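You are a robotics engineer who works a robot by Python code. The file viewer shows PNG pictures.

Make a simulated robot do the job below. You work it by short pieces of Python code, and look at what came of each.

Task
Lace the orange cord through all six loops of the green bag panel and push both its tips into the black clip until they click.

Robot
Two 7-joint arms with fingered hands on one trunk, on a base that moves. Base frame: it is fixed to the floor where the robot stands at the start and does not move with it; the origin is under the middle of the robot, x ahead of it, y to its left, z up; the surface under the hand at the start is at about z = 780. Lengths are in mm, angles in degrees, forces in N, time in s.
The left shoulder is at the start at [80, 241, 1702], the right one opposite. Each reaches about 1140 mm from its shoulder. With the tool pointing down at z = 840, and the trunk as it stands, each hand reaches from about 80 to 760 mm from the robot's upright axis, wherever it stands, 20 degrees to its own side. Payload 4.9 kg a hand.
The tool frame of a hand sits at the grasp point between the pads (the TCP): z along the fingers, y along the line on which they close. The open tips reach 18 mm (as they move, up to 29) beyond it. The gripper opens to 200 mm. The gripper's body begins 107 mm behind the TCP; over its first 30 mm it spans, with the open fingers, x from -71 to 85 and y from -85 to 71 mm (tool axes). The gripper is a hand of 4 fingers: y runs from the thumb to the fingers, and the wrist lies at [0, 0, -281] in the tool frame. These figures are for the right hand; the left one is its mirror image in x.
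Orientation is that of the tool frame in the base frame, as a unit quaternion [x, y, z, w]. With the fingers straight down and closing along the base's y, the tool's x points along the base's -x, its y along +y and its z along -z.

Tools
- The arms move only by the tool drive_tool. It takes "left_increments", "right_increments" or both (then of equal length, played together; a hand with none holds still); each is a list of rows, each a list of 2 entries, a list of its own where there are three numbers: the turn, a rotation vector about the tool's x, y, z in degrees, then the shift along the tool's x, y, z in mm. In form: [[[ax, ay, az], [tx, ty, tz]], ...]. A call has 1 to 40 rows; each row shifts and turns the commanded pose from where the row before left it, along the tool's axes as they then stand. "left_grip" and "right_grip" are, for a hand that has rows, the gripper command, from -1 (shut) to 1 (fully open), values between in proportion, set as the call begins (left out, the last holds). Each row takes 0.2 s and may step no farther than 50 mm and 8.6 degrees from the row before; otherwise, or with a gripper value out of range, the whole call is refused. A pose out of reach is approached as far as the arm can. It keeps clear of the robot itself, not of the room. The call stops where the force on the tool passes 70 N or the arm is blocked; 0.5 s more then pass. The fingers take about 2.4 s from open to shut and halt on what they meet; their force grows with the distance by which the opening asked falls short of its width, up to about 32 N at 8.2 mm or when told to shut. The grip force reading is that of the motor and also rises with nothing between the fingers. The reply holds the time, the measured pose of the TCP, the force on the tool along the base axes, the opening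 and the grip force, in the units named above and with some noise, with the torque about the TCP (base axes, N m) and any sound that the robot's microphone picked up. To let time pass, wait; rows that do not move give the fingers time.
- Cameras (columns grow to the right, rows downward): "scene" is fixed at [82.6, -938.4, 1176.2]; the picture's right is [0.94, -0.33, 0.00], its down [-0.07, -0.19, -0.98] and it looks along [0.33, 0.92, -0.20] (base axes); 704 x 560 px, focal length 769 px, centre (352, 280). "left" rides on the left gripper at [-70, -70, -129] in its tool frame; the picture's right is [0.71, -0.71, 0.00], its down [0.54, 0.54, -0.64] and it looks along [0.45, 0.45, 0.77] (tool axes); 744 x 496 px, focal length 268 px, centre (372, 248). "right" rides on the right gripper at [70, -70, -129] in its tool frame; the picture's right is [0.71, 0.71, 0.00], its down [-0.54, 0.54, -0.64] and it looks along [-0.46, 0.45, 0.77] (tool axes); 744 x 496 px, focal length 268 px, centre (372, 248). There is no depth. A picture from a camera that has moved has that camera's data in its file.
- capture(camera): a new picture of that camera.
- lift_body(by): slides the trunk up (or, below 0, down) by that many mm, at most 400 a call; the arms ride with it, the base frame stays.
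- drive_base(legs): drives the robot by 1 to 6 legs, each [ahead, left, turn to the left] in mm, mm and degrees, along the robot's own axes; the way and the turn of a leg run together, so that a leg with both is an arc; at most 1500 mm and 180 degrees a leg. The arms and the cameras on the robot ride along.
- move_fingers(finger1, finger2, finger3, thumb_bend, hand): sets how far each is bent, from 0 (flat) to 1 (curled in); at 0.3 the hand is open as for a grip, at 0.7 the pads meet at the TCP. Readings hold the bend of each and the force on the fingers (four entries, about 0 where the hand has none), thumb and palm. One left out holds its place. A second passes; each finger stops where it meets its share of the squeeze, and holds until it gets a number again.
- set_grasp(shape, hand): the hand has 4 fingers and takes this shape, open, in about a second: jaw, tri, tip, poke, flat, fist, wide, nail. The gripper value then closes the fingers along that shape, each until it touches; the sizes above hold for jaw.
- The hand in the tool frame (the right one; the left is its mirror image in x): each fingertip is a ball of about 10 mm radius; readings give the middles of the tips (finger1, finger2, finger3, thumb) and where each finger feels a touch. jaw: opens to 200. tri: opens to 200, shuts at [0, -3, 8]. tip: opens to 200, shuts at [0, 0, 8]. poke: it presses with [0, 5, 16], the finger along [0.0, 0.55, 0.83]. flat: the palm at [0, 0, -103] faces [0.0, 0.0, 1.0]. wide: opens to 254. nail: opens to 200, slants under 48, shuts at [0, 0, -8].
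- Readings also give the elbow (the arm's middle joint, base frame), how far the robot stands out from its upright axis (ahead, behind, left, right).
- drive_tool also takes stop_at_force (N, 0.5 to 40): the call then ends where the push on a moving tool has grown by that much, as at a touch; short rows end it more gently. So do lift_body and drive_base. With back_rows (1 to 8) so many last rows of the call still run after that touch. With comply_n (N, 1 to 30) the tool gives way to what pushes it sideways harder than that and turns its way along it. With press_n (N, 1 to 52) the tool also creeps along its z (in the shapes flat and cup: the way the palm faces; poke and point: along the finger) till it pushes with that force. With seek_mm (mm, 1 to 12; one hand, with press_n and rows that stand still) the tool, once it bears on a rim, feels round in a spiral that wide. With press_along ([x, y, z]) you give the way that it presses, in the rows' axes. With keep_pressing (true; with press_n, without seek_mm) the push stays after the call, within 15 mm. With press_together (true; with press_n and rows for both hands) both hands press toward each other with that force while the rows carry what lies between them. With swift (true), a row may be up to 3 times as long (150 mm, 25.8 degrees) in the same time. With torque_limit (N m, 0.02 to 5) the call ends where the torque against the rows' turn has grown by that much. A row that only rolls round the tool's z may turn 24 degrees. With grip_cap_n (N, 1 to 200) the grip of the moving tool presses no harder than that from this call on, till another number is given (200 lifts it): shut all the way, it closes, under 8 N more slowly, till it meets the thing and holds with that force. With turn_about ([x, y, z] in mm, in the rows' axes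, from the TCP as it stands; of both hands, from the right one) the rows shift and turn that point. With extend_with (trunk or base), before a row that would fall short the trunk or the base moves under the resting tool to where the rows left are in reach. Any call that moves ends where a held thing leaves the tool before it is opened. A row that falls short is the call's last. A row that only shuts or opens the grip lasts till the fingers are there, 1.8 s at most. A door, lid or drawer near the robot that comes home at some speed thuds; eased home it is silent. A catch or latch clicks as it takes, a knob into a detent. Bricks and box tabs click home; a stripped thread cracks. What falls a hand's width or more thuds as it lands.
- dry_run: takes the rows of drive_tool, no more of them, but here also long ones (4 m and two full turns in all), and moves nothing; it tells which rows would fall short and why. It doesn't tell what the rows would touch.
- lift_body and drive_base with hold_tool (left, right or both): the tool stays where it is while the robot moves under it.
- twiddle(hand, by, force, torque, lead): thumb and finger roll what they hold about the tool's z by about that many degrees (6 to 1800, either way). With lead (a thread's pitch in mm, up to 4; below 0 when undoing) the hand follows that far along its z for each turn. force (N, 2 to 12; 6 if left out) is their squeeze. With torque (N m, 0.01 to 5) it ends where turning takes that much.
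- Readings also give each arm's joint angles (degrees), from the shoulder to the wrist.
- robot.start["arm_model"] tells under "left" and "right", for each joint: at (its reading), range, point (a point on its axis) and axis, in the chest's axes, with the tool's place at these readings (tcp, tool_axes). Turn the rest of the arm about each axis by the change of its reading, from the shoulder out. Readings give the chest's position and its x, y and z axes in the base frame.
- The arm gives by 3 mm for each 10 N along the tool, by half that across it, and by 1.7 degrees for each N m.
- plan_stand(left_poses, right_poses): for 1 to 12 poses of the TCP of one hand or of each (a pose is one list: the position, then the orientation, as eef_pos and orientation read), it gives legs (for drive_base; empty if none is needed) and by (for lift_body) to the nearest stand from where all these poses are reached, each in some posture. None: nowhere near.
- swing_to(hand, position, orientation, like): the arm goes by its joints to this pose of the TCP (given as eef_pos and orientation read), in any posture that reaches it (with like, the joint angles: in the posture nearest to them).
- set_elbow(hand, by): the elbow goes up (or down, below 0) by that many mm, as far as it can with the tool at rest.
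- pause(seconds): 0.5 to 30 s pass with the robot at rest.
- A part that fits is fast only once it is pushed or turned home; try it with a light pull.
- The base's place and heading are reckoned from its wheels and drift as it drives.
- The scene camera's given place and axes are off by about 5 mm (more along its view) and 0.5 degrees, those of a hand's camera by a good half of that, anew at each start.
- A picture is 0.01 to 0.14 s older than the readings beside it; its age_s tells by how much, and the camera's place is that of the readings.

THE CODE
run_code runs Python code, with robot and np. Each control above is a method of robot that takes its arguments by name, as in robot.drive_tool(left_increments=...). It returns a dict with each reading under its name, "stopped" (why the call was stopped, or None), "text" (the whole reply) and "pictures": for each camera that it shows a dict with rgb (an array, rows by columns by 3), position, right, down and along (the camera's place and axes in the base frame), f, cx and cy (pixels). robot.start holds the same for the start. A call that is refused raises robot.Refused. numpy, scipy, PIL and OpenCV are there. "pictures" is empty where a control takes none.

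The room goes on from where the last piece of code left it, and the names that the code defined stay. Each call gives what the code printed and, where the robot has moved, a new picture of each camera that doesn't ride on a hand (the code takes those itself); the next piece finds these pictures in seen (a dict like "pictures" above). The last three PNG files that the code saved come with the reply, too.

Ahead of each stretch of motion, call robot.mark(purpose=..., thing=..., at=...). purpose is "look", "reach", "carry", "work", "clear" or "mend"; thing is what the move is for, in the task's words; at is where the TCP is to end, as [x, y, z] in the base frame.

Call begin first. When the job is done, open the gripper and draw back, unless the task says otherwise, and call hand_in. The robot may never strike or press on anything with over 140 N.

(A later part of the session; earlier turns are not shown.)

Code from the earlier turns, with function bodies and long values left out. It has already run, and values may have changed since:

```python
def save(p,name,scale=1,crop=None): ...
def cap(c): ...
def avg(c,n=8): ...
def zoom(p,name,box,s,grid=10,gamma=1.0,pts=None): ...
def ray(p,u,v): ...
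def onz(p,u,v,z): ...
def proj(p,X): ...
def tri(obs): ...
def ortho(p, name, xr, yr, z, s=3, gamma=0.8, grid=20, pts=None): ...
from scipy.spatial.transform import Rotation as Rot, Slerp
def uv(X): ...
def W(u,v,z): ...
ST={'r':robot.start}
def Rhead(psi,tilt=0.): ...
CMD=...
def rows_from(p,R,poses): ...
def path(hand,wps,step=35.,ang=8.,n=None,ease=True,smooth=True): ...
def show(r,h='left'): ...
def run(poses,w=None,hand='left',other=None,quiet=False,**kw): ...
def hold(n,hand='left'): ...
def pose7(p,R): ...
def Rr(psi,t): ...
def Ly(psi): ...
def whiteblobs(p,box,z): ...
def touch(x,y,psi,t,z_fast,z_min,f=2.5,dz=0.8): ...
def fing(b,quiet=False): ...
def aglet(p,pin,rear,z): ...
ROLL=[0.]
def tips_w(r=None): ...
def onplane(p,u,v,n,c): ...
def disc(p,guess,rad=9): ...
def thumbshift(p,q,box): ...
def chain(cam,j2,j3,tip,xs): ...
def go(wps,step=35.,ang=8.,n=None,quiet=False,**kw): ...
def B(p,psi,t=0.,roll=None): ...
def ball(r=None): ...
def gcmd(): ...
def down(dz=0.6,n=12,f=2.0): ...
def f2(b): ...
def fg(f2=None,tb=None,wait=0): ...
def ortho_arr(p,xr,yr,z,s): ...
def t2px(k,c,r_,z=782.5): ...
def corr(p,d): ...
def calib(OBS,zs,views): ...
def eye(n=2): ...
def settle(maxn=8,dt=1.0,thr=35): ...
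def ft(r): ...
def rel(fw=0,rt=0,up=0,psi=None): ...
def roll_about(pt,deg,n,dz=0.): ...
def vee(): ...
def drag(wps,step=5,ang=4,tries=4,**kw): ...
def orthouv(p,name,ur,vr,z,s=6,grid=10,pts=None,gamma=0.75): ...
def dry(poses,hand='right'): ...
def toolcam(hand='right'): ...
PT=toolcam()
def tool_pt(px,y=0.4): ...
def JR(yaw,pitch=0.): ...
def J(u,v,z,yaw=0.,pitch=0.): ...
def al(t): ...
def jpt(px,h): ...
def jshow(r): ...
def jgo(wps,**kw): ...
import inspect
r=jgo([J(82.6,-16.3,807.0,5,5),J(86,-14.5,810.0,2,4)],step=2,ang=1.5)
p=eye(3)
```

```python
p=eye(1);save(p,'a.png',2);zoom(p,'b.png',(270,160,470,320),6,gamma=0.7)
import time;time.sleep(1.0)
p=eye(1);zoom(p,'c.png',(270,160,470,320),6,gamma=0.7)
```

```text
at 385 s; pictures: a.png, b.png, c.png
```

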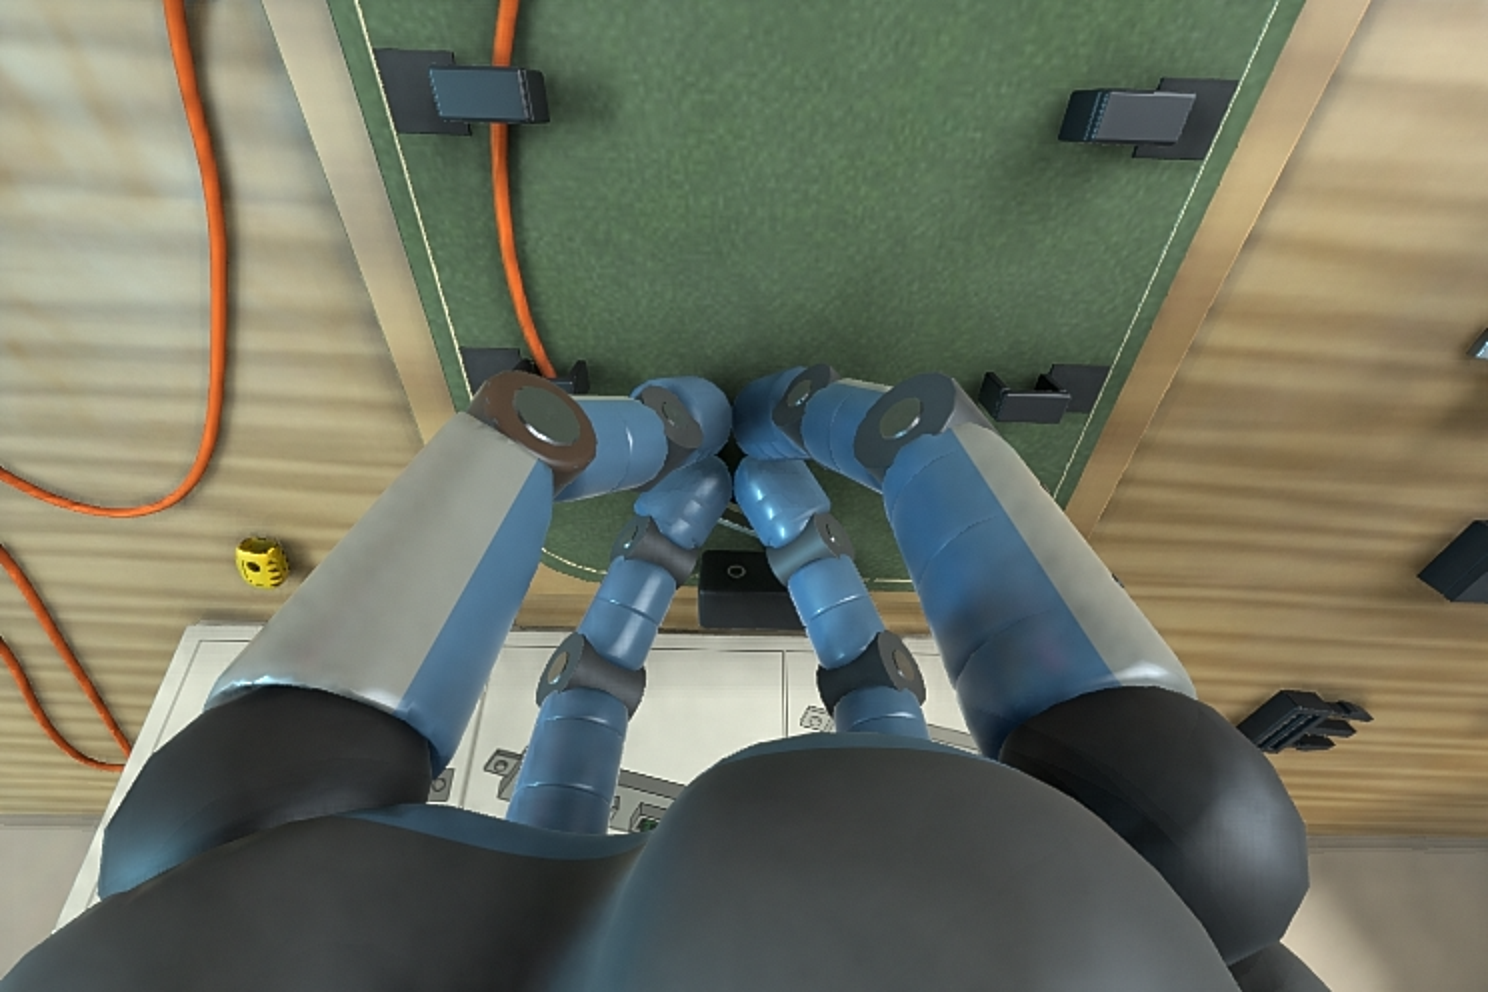

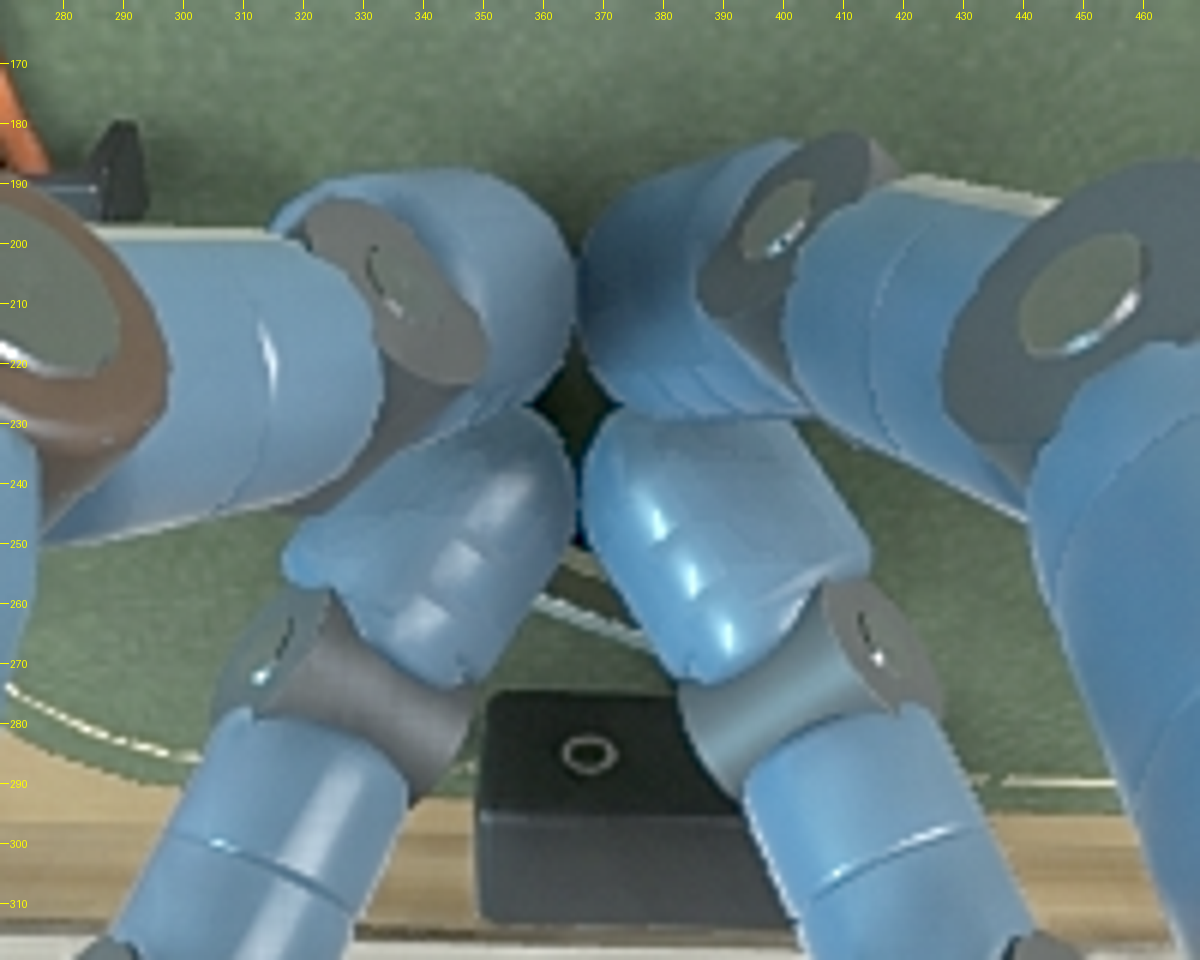

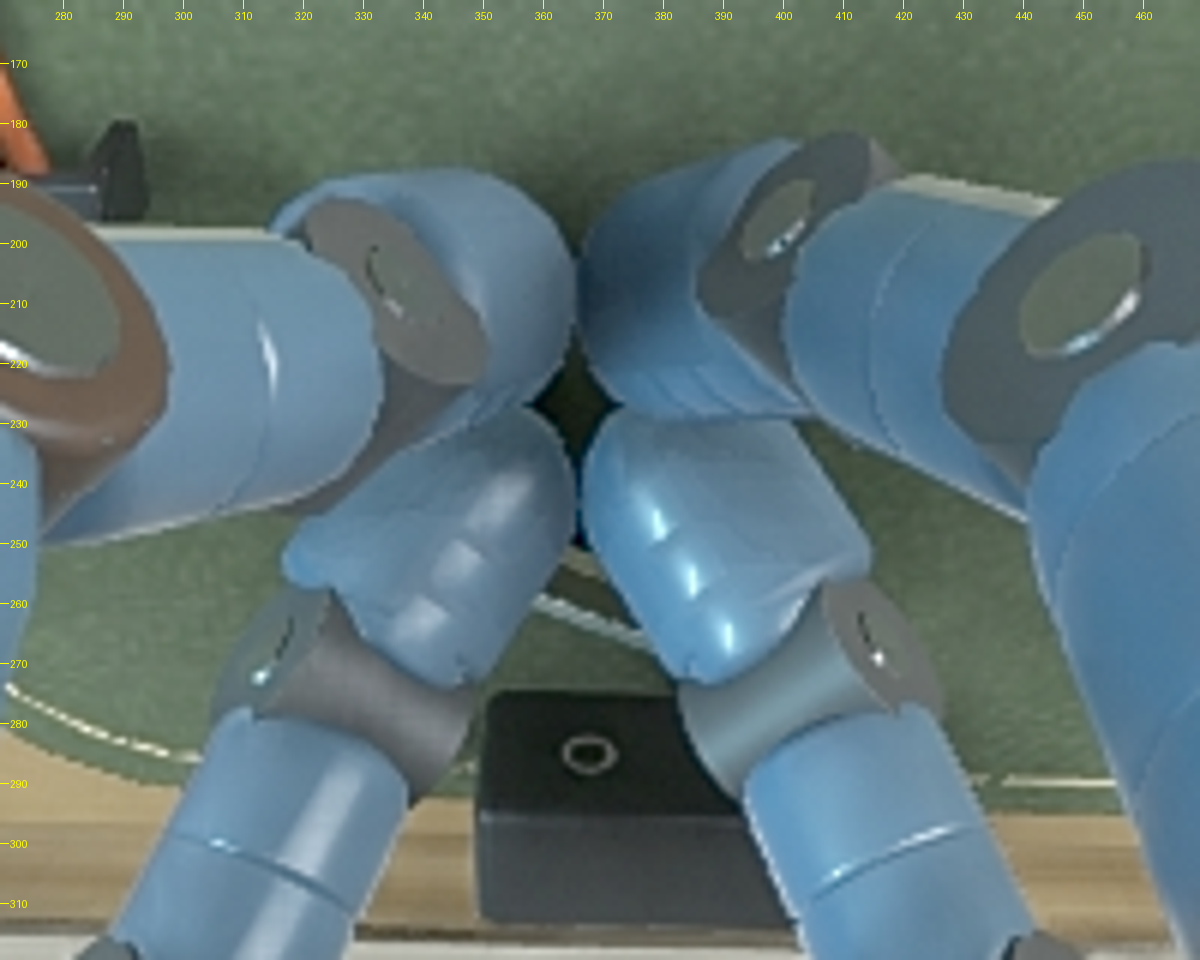

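```python
r=ST['r']
print(r['right_joint angles'])
for j in robot.start['arm_model']['right']['joints'] if 'joints' in robot.start['arm_model']['right'] else robot.start['arm_model']['right'].items(): print(j)
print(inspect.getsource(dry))
p=eye(2)
for px in [(359,254),(380,263),(369,258.5)]: print(uv(onz(p,*px,796.3)) if onz.__code__.co_argcount==4 else uv(onz(p,px,796.3)))
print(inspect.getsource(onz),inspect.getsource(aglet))
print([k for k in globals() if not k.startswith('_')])
```

```text
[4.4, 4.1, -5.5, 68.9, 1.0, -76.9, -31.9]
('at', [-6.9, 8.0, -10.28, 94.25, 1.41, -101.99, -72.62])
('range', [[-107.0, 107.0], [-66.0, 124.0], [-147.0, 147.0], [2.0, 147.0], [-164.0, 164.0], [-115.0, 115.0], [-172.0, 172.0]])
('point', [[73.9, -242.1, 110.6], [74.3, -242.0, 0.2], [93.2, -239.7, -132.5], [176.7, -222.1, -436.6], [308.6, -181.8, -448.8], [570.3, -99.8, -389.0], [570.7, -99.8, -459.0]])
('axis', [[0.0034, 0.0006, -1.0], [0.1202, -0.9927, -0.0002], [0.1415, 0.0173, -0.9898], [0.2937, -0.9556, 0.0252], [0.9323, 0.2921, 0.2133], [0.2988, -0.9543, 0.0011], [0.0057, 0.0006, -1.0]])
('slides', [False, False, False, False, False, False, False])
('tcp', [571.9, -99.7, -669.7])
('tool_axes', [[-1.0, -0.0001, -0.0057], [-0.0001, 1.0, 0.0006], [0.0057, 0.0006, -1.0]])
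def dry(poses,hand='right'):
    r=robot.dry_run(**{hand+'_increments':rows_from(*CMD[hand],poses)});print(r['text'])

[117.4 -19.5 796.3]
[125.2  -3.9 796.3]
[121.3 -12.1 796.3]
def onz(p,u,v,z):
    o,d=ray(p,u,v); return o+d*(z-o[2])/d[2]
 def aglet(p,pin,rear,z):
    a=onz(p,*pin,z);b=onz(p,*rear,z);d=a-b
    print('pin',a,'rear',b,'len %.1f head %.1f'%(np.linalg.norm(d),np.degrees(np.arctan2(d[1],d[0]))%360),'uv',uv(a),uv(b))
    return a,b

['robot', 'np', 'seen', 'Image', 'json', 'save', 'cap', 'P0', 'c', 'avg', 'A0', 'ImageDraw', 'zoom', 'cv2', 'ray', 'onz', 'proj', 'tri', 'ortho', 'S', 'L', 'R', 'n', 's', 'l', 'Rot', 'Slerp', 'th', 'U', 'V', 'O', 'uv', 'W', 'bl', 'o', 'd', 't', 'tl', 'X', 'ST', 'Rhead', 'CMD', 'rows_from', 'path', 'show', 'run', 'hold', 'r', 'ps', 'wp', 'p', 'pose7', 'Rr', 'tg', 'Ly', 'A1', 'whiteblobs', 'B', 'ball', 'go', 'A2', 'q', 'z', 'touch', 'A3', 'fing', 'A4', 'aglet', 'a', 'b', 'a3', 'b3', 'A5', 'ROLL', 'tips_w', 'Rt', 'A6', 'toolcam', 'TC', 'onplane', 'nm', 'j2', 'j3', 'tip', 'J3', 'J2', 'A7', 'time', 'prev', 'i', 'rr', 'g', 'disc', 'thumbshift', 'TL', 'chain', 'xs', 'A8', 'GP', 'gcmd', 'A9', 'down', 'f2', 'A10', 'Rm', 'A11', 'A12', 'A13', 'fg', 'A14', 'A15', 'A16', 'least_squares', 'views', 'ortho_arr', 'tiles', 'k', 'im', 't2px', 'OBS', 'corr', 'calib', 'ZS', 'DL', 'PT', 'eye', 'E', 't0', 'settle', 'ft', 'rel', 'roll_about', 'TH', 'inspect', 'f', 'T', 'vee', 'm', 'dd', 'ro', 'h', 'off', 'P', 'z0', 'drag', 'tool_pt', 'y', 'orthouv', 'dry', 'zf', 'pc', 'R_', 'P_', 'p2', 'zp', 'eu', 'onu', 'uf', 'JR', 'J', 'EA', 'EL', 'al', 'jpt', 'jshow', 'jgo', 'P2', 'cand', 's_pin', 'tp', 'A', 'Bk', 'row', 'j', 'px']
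at 385 s; pictures: none, as the robot has not moved
```

```python
robot.mark(purpose='mend',thing='first tip of the orange cord',at=W(106,-38,862).tolist())
p0,R0=CMD['right']
GP=np.zeros(3);ROLL[0]=0
def N(u,v,z,yaw=0.,tilt=0.,roll=0.):
    """reversed nail pose: sleeve heading = U+yaw along tool -x; tilt>0 = nose up; roll>0 = right side up"""
    h=np.radians(14.2+yaw);fw=np.array([np.cos(h),np.sin(h),0]);lat=np.array([-np.sin(h),np.cos(h),0])
    return (W(u,v,z),Rot.from_rotvec(-lat*np.radians(tilt))*Rot.from_rotvec(-fw*np.radians(roll))*Rhead(14.2+yaw+180,0))
wps=[(p0+np.array([0,0,22.]),R0),N(106,-38,862,60,0)]
ps=path('right',wps,15,8)
dry(ps)
r=run(ps,hand='right')
r=robot.set_grasp(shape='nail',hand='right');ST['r']=r;ft(r)
p=eye(3);save(p,'a.png',2)
orthouv(p,'b.png',(50,180),(-100,60),796.3,s=7)
```

```text
every row is in reach
right fingertips at the last pose, as now bent (base frame): [[536.0, 245.0, 854.0], [526.0, 262.0, 854.0], [544.0, 273.0, 854.0], [553.0, 255.0, 854.0]]
t 388.5 stopped None pos [539.8, 257.9, 861.3] uv [105.8 -39.4 861.3] head -105.8 z [   0.1   -0.2 -100. ]
  F [0.2, 0.1, -0.1] T [0.0, 0.0, -0.02] w 9.5 gf 0.0 ff [0.0, 0.0, 0.0, 0.1, 0.0, 0.1]
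  tips [[14.4, 0.0, 7.8], [-0.9, 14.4, 8.0], [-15.0, -0.3, 7.3], [0.3, -13.6, 7.9]] q [8.3, 1.0, -5.8, 79.0, 0.0, -79.8, -138.3]
  | right joints allow a turn about the tool's z of: [310.0, -30.0]
389.4 None nail [0.11, 0.31, 0.09, 0.32] [[136.5, 0.3, -4.9], [0.1, 106.9, 9.2], [-137.8, 0.1, -6.8], [0.1, -106.3, 9.3]] [0.1, 0.0, 0.0, 0.0, 0.0, 0.0] 190.8
at 390 s; pictures: scene, a.png, b.png
```

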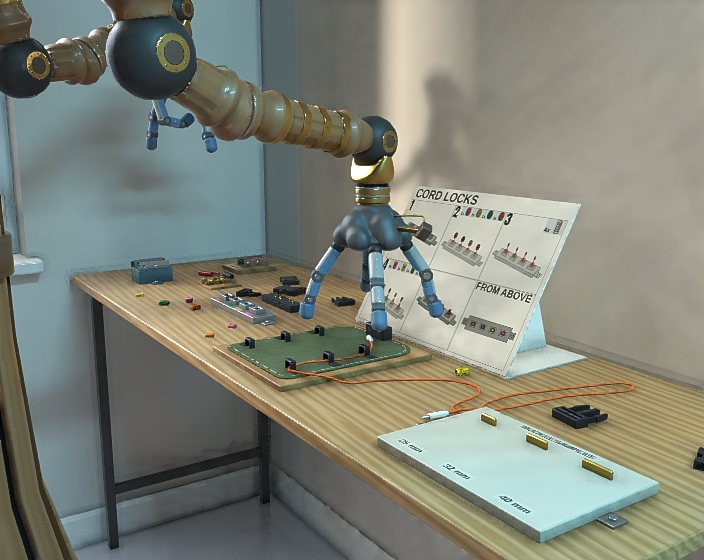

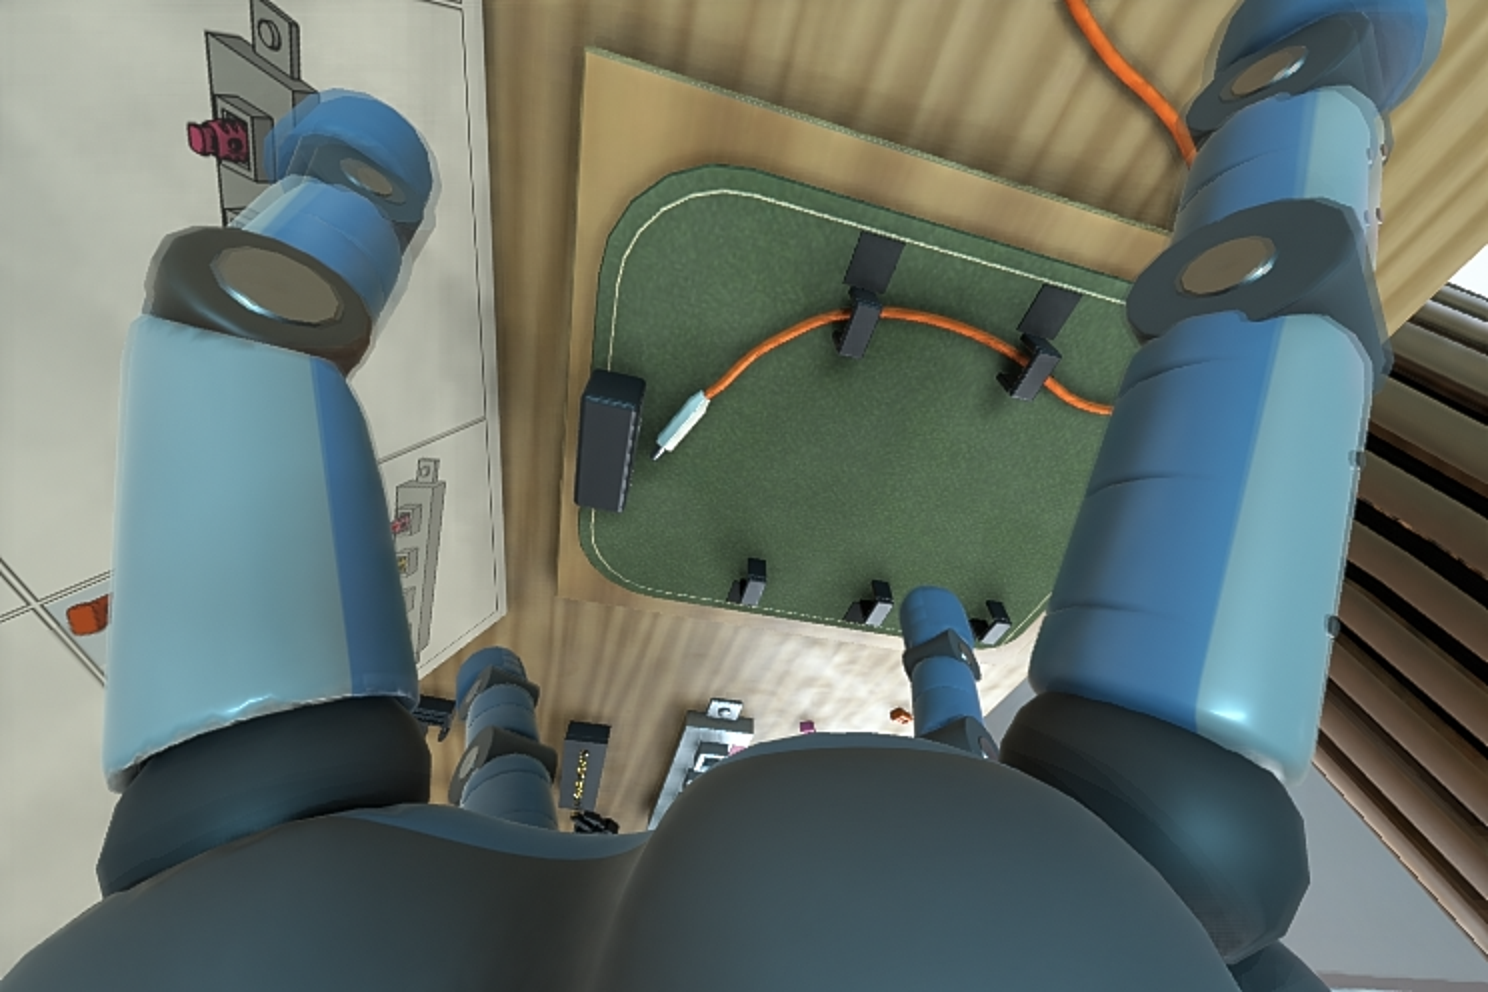

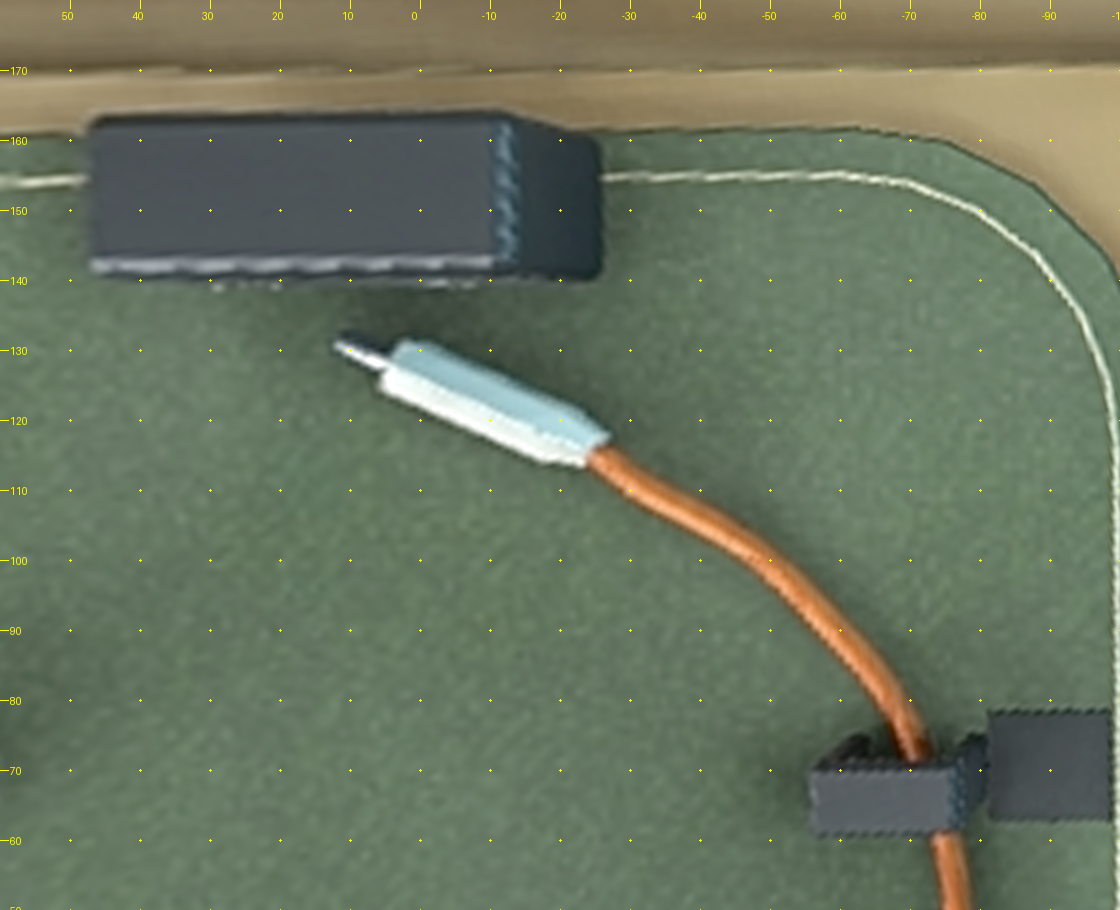

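```python
robot.mark(purpose='reach',thing='orange cord behind its first tip',at=W(111.5,-33,796).tolist())
ps=path('right',[N(108,-36,850,62)],1.5,2,n=8)
CMD0=CMD['right'];CMD['right']=list(ps[-1]);ps+=path('right',[N(111.5,-33,802,63)],9,2);CMD['right']=CMD0
r=run(ps,hand='right',w=14,grip_cap_n=2.5)
p=eye(3);save(p,'a.png',2)
zoom(p,'b.png',(280,140,460,300),6,gamma=0.75,pts=[proj(p,np.array(r['right_eef_pos'])*[1,1,0]+[0,0,795.5])])
orthouv(p,'c.png',(70,180),(-90,40),796.3,s=8,pts=[r['right_eef_pos']])
```

```text
t 393.0 stopped None pos [544.0, 264.2, 803.2] uv [111.4 -34.4 803.2] head -103.1 z [   0.1   -0.2 -100. ]
  F [0.9, 0.0, 0.0] T [0.03, -0.01, 0.01] w 16.3 gf 0.5 ff [0.0, 0.1, 0.0, 0.1, 0.1, 0.0]
  tips [[146.5, 0.3, -12.7], [-0.2, 17.0, -8.0], [-143.6, -0.2, -9.7], [0.7, -20.5, -7.9]] q [7.7, 5.0, -6.3, 65.6, 0.4, -70.4, -140.3]
  | right joints allow a turn about the tool's z of: [310.0, -30.0]
at 393 s; pictures: scene, a.png, b.png, c.png
```

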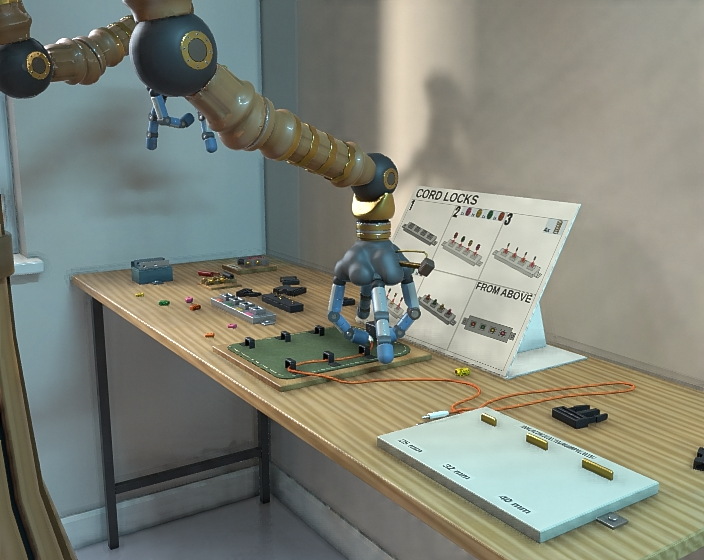

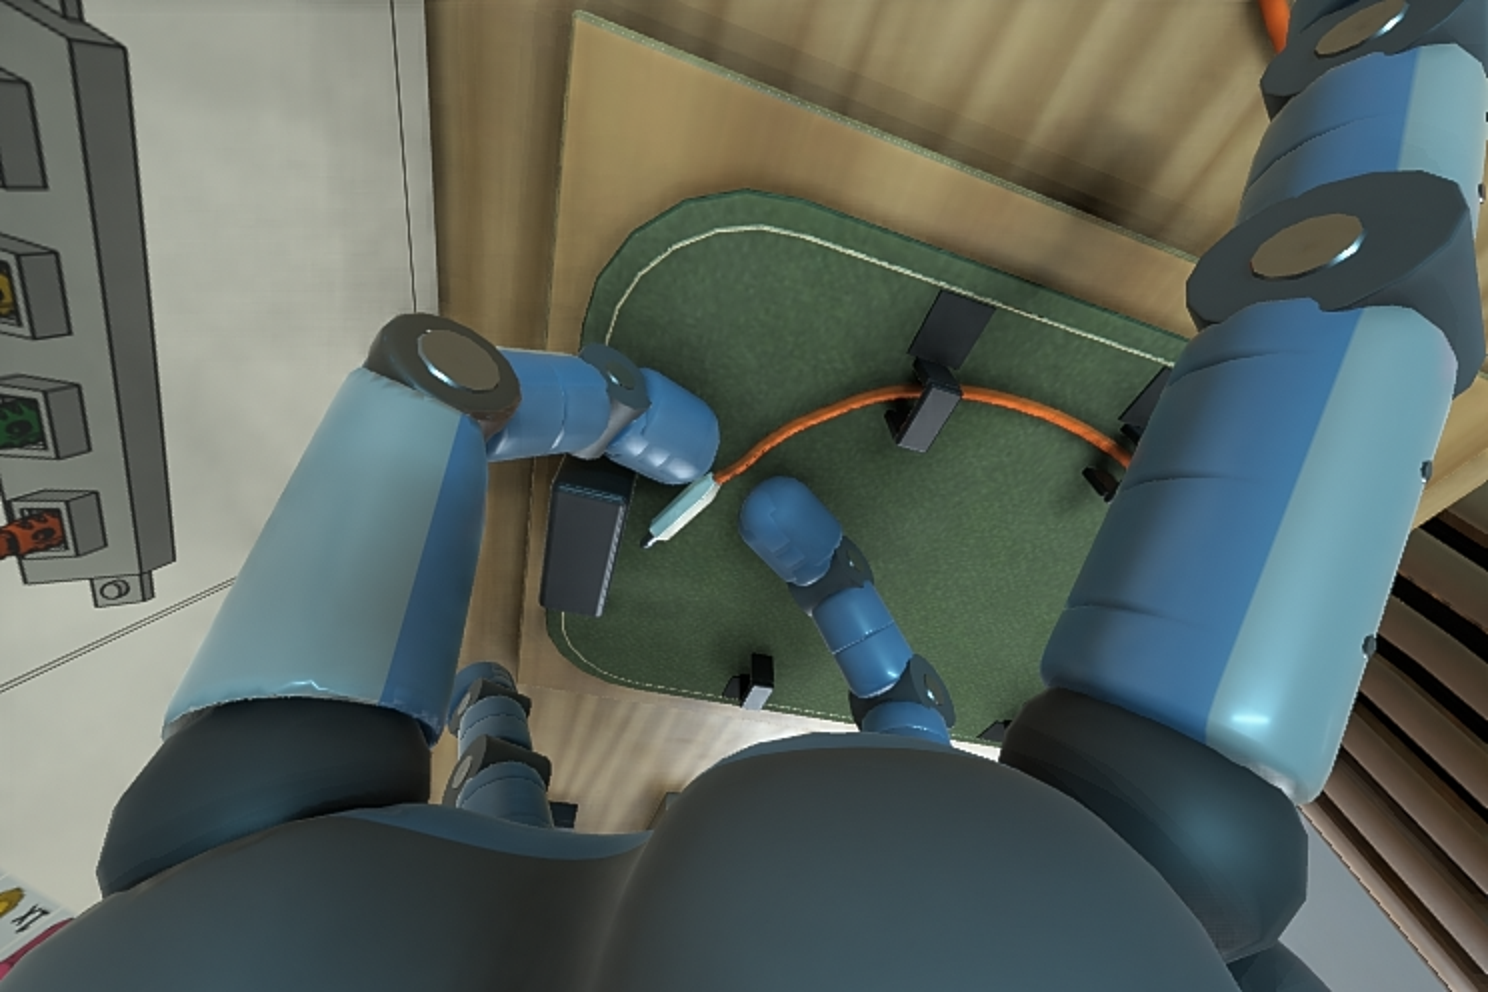

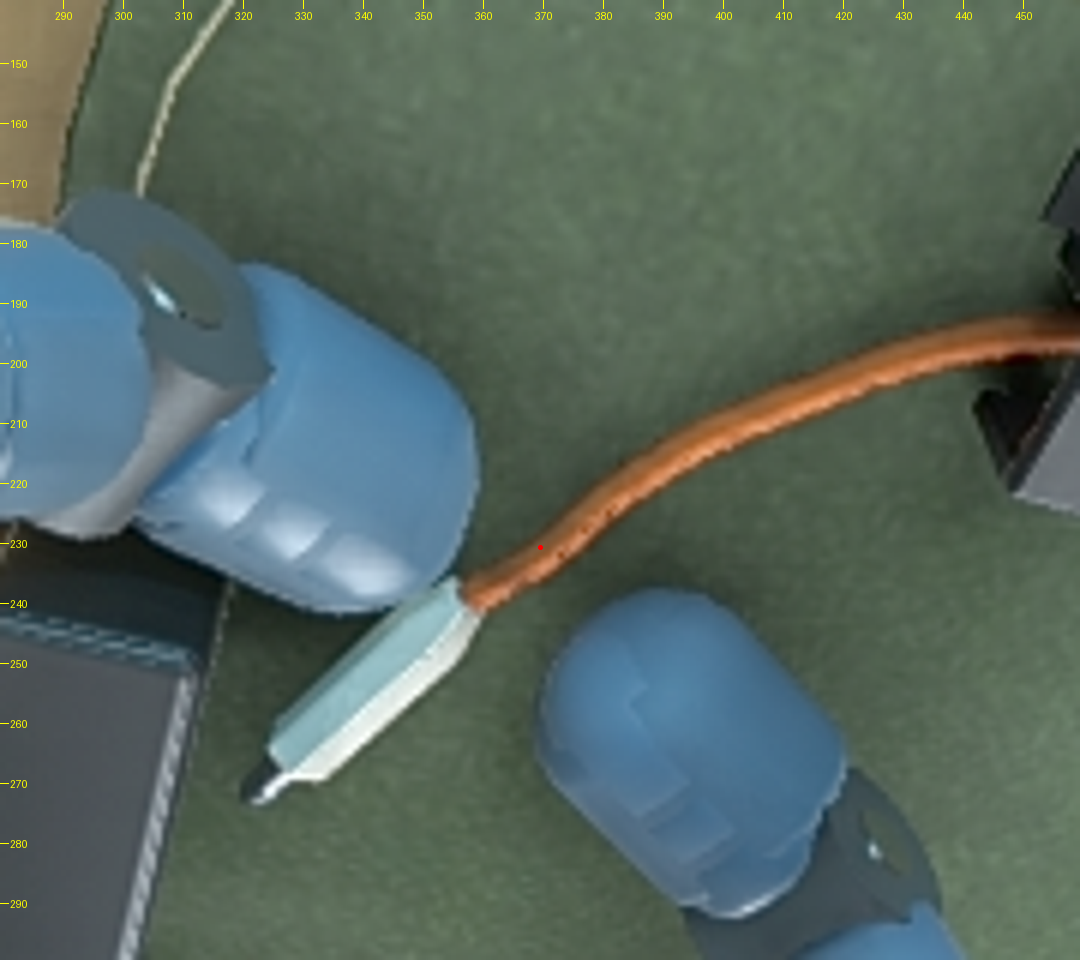

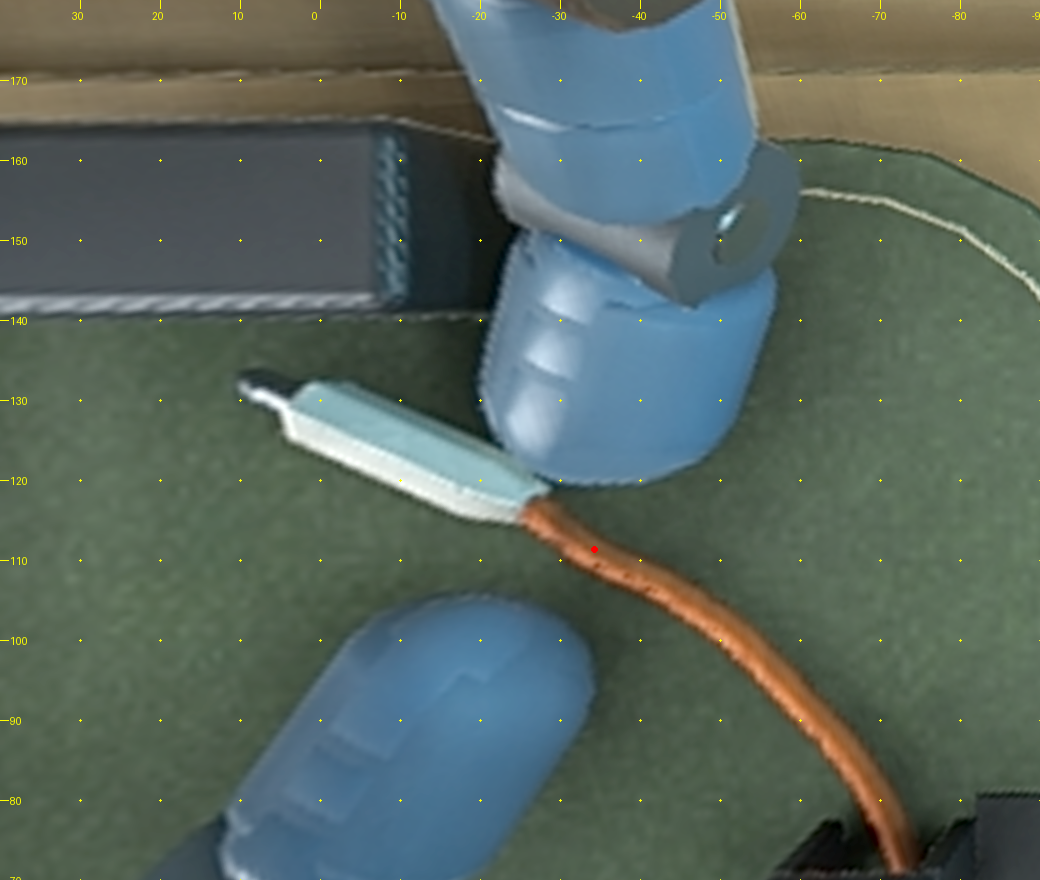

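```python
r=go([N(112.3,-31.5,793.8,63)],step=2.5,stop_at_force=3)
r=run(hold(3,'right'),hand='right',w=3,grip_cap_n=2.5)
p=eye(3)
zoom(p,'b.png',(280,140,460,300),6,gamma=0.75,pts=[proj(p,np.array(r['right_eef_pos']))])
```

```text
t 394.5 stopped None pos [544.0, 264.8, 793.6] uv [111.5 -33.8 793.6] head -103.1 z [   0.1   -0.2 -100. ]
  F [0.6, 0.6, 1.1] T [0.06, -0.04, 0.0] w 16.3 gf 2.5 ff [0.0, 0.0, 0.3, 0.0, 0.0, 0.1]
  tips [[134.3, -0.9, -3.9], [-0.1, 15.5, -9.9], [-136.6, -0.5, -4.3], [0.6, -18.2, -8.7]] q [7.5, 5.7, -6.4, 63.5, 0.5, -69.0, -139.9]
  | right joints allow a turn about the tool's z of: [310.0, -30.0]
  ball [544.  264.8 793.6] uv [111.5 -33.8 793.6] bend [0.13, 0.74, 0.1, 0.61]
t 400.1 stopped None pos [544.3, 264.5, 793.2] uv [111.7 -34.2 793.2] head -103.1 z [   0.1   -0.2 -100. ]
  F [0.7, 0.1, 1.3] T [0.05, -0.03, -0.01] w 16.3 gf 2.3 ff [0.0, 0.0, 0.5, 0.0, 0.8, 0.0]
  tips [[134.3, -0.9, -3.9], [-0.1, 15.5, -9.9], [-136.7, -0.7, -5.5], [0.6, -18.2, -8.7]] q [7.5, 5.7, -6.4, 63.4, 0.6, -68.8, -140.0]
  | right_touch: [-, -, [-134.7, 4.8, 2.8], [0.0, -18.4, 0.4]]
  | right joints allow a turn about the tool's z of: [310.0, -30.0]
at 400 s; pictures: scene, b.png
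```

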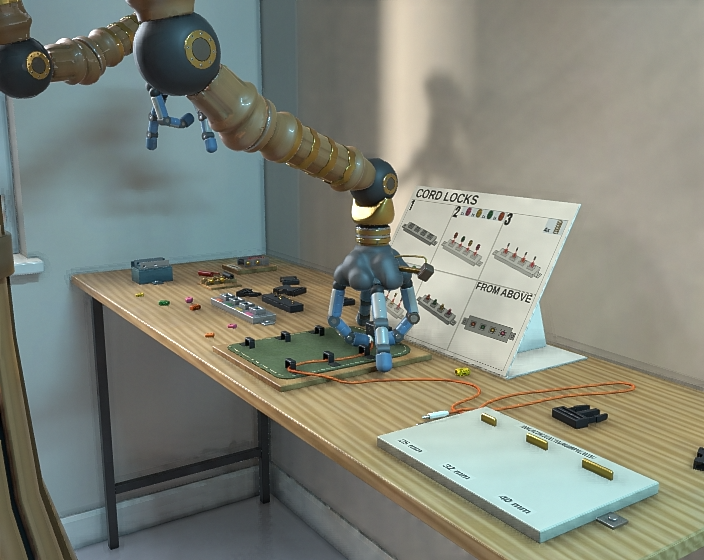

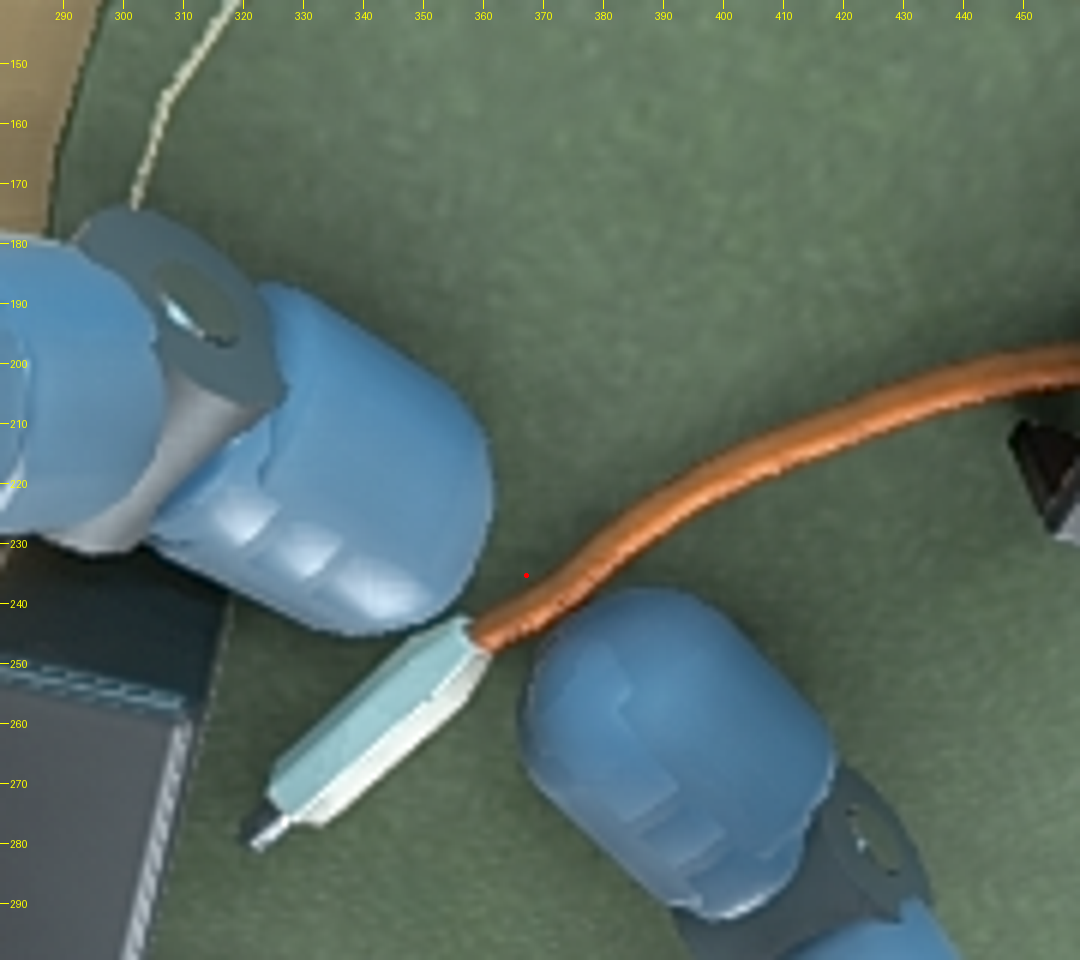

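```python
print(ST['r']['left_bend'],ST['r']['left_fingertips'])
r=go([N(112.6,-31,795.3,64,2.0)],step=2.5,ang=1)
r=run(hold(2,'right'),hand='right',w=3,grip_cap_n=2.5)
p=eye(3)
zoom(p,'b.png',(280,140,460,300),6,gamma=0.75,pts=[proj(p,np.array(r['right_eef_pos']))])
```

```text
[0.0, 0.3, 1.0, 0.32] [[-143.9, 0.4, -11.8], [-0.5, 110.1, 6.9], [-25.7, -0.5, -57.6], [0.0, -110.3, 7.7]]
t 403.6 stopped None pos [543.5, 269.1, 795.1] uv [112.1 -29.5 795.1] head -102.0 z [   1.     2.6 -100. ]
  F [0.2, -0.4, 0.1] T [0.03, 0.0, -0.01] w 0.0 gf 0.1 ff [0.0, 0.1, 0.0, 0.0, 0.1, 0.1]
  tips [[144.8, -0.1, -13.2], [-0.3, 7.6, -7.0], [-141.3, -0.3, -9.1], [-0.4, -10.0, -7.8]] q [7.9, 5.1, -6.2, 64.5, 1.8, -68.2, -142.2]
  | right joints allow a turn about the tool's z of: [310.0, -30.0]
  ball [543.5 269.1 795.1] uv [112.1 -29.5 795.1] bend [0.0, 0.75, 0.0, 0.64]
t 404.5 stopped None pos [543.3, 269.1, 797.0] uv [111.9 -29.4 797. ] head -101.9 z [   0.8    2.5 -100. ]
  F [-2.5, 0.2, 6.5] T [-0.05, 0.0, -0.03] w 0.0 gf 2.1 ff [0.1, 6.0, 0.0, 0.1, 0.0, 0.1]
  tips [[139.9, 0.6, -6.4], [0.1, 4.5, -4.9], [-139.1, 0.2, -8.5], [0.0, -8.0, -6.1]] q [7.9, 5.0, -6.2, 64.9, 1.8, -68.5, -142.1]
  | right_touch: [-, [4.6, -1.1, 3.8], -, -]
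  | right joints allow a turn about the tool's z of: [310.0, -30.0]
at 405 s; pictures: scene, b.png
```

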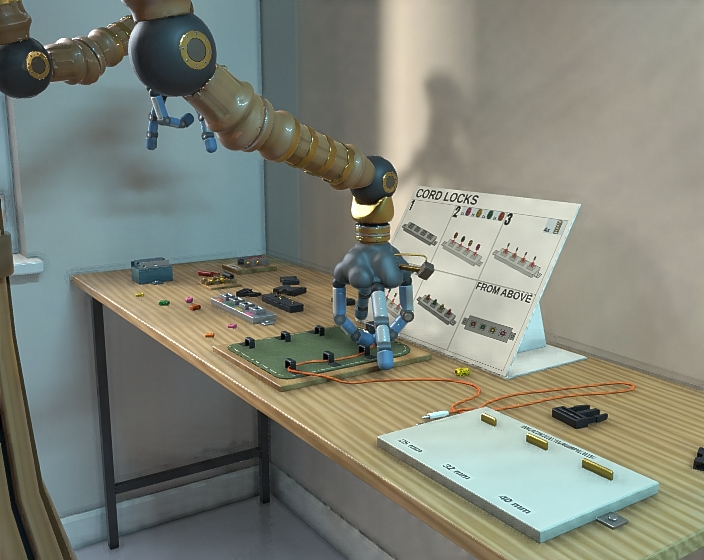

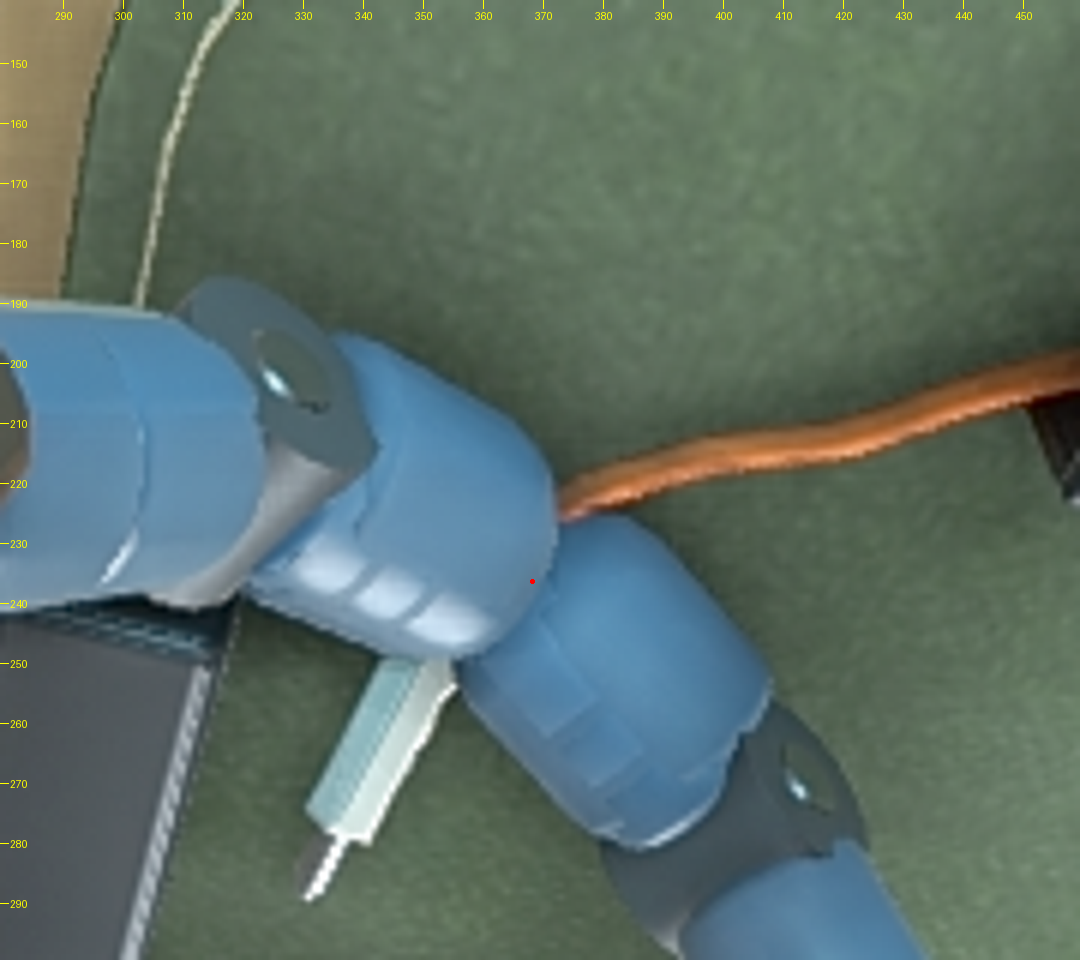

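```python
def tx(px,x):
    o,d=ray(PT,*px);return (o+d*(x-o[0])/d[0]).round(1)
print('knuckle w16',tx((310.5,186),10),tx((228.5,180),12),' w0',tx((326,202),10))
r=run(hold(2,'right'),hand='right',w=13)
p=eye(2)
zoom(p,'b.png',(280,140,460,300),6,gamma=0.75,pts=[proj(p,np.array(r['right_eef_pos']))])
orthouv(p,'c.png',(60,170),(-90,40),796.3,s=8,pts=[r['right_eef_pos']])
```

```text
knuckle w16 [ 10.  -46.3 -13.3] [ 12.  -72.5 -48.3]  w0 [ 10.  -36.7 -16.1]
t 406.1 stopped None pos [543.7, 268.7, 797.3] uv [112.2 -29.9 797.3] head -102.0 z [   1.     2.6 -100. ]
  F [0.7, 0.8, -0.4] T [0.02, 0.01, 0.02] w 14.5 gf 0.1 ff [0.0, 0.1, 0.1, 0.0, 0.1, 0.0]
  tips [[145.9, 0.7, -12.9], [-0.7, 16.9, -8.4], [-145.5, -0.2, -12.8], [0.3, -17.3, -8.4]] q [7.9, 4.8, -6.2, 65.1, 1.8, -68.6, -142.2]
  | right joints allow a turn about the tool's z of: [310.0, -30.0]
at 406 s; pictures: scene, b.png, c.png
```

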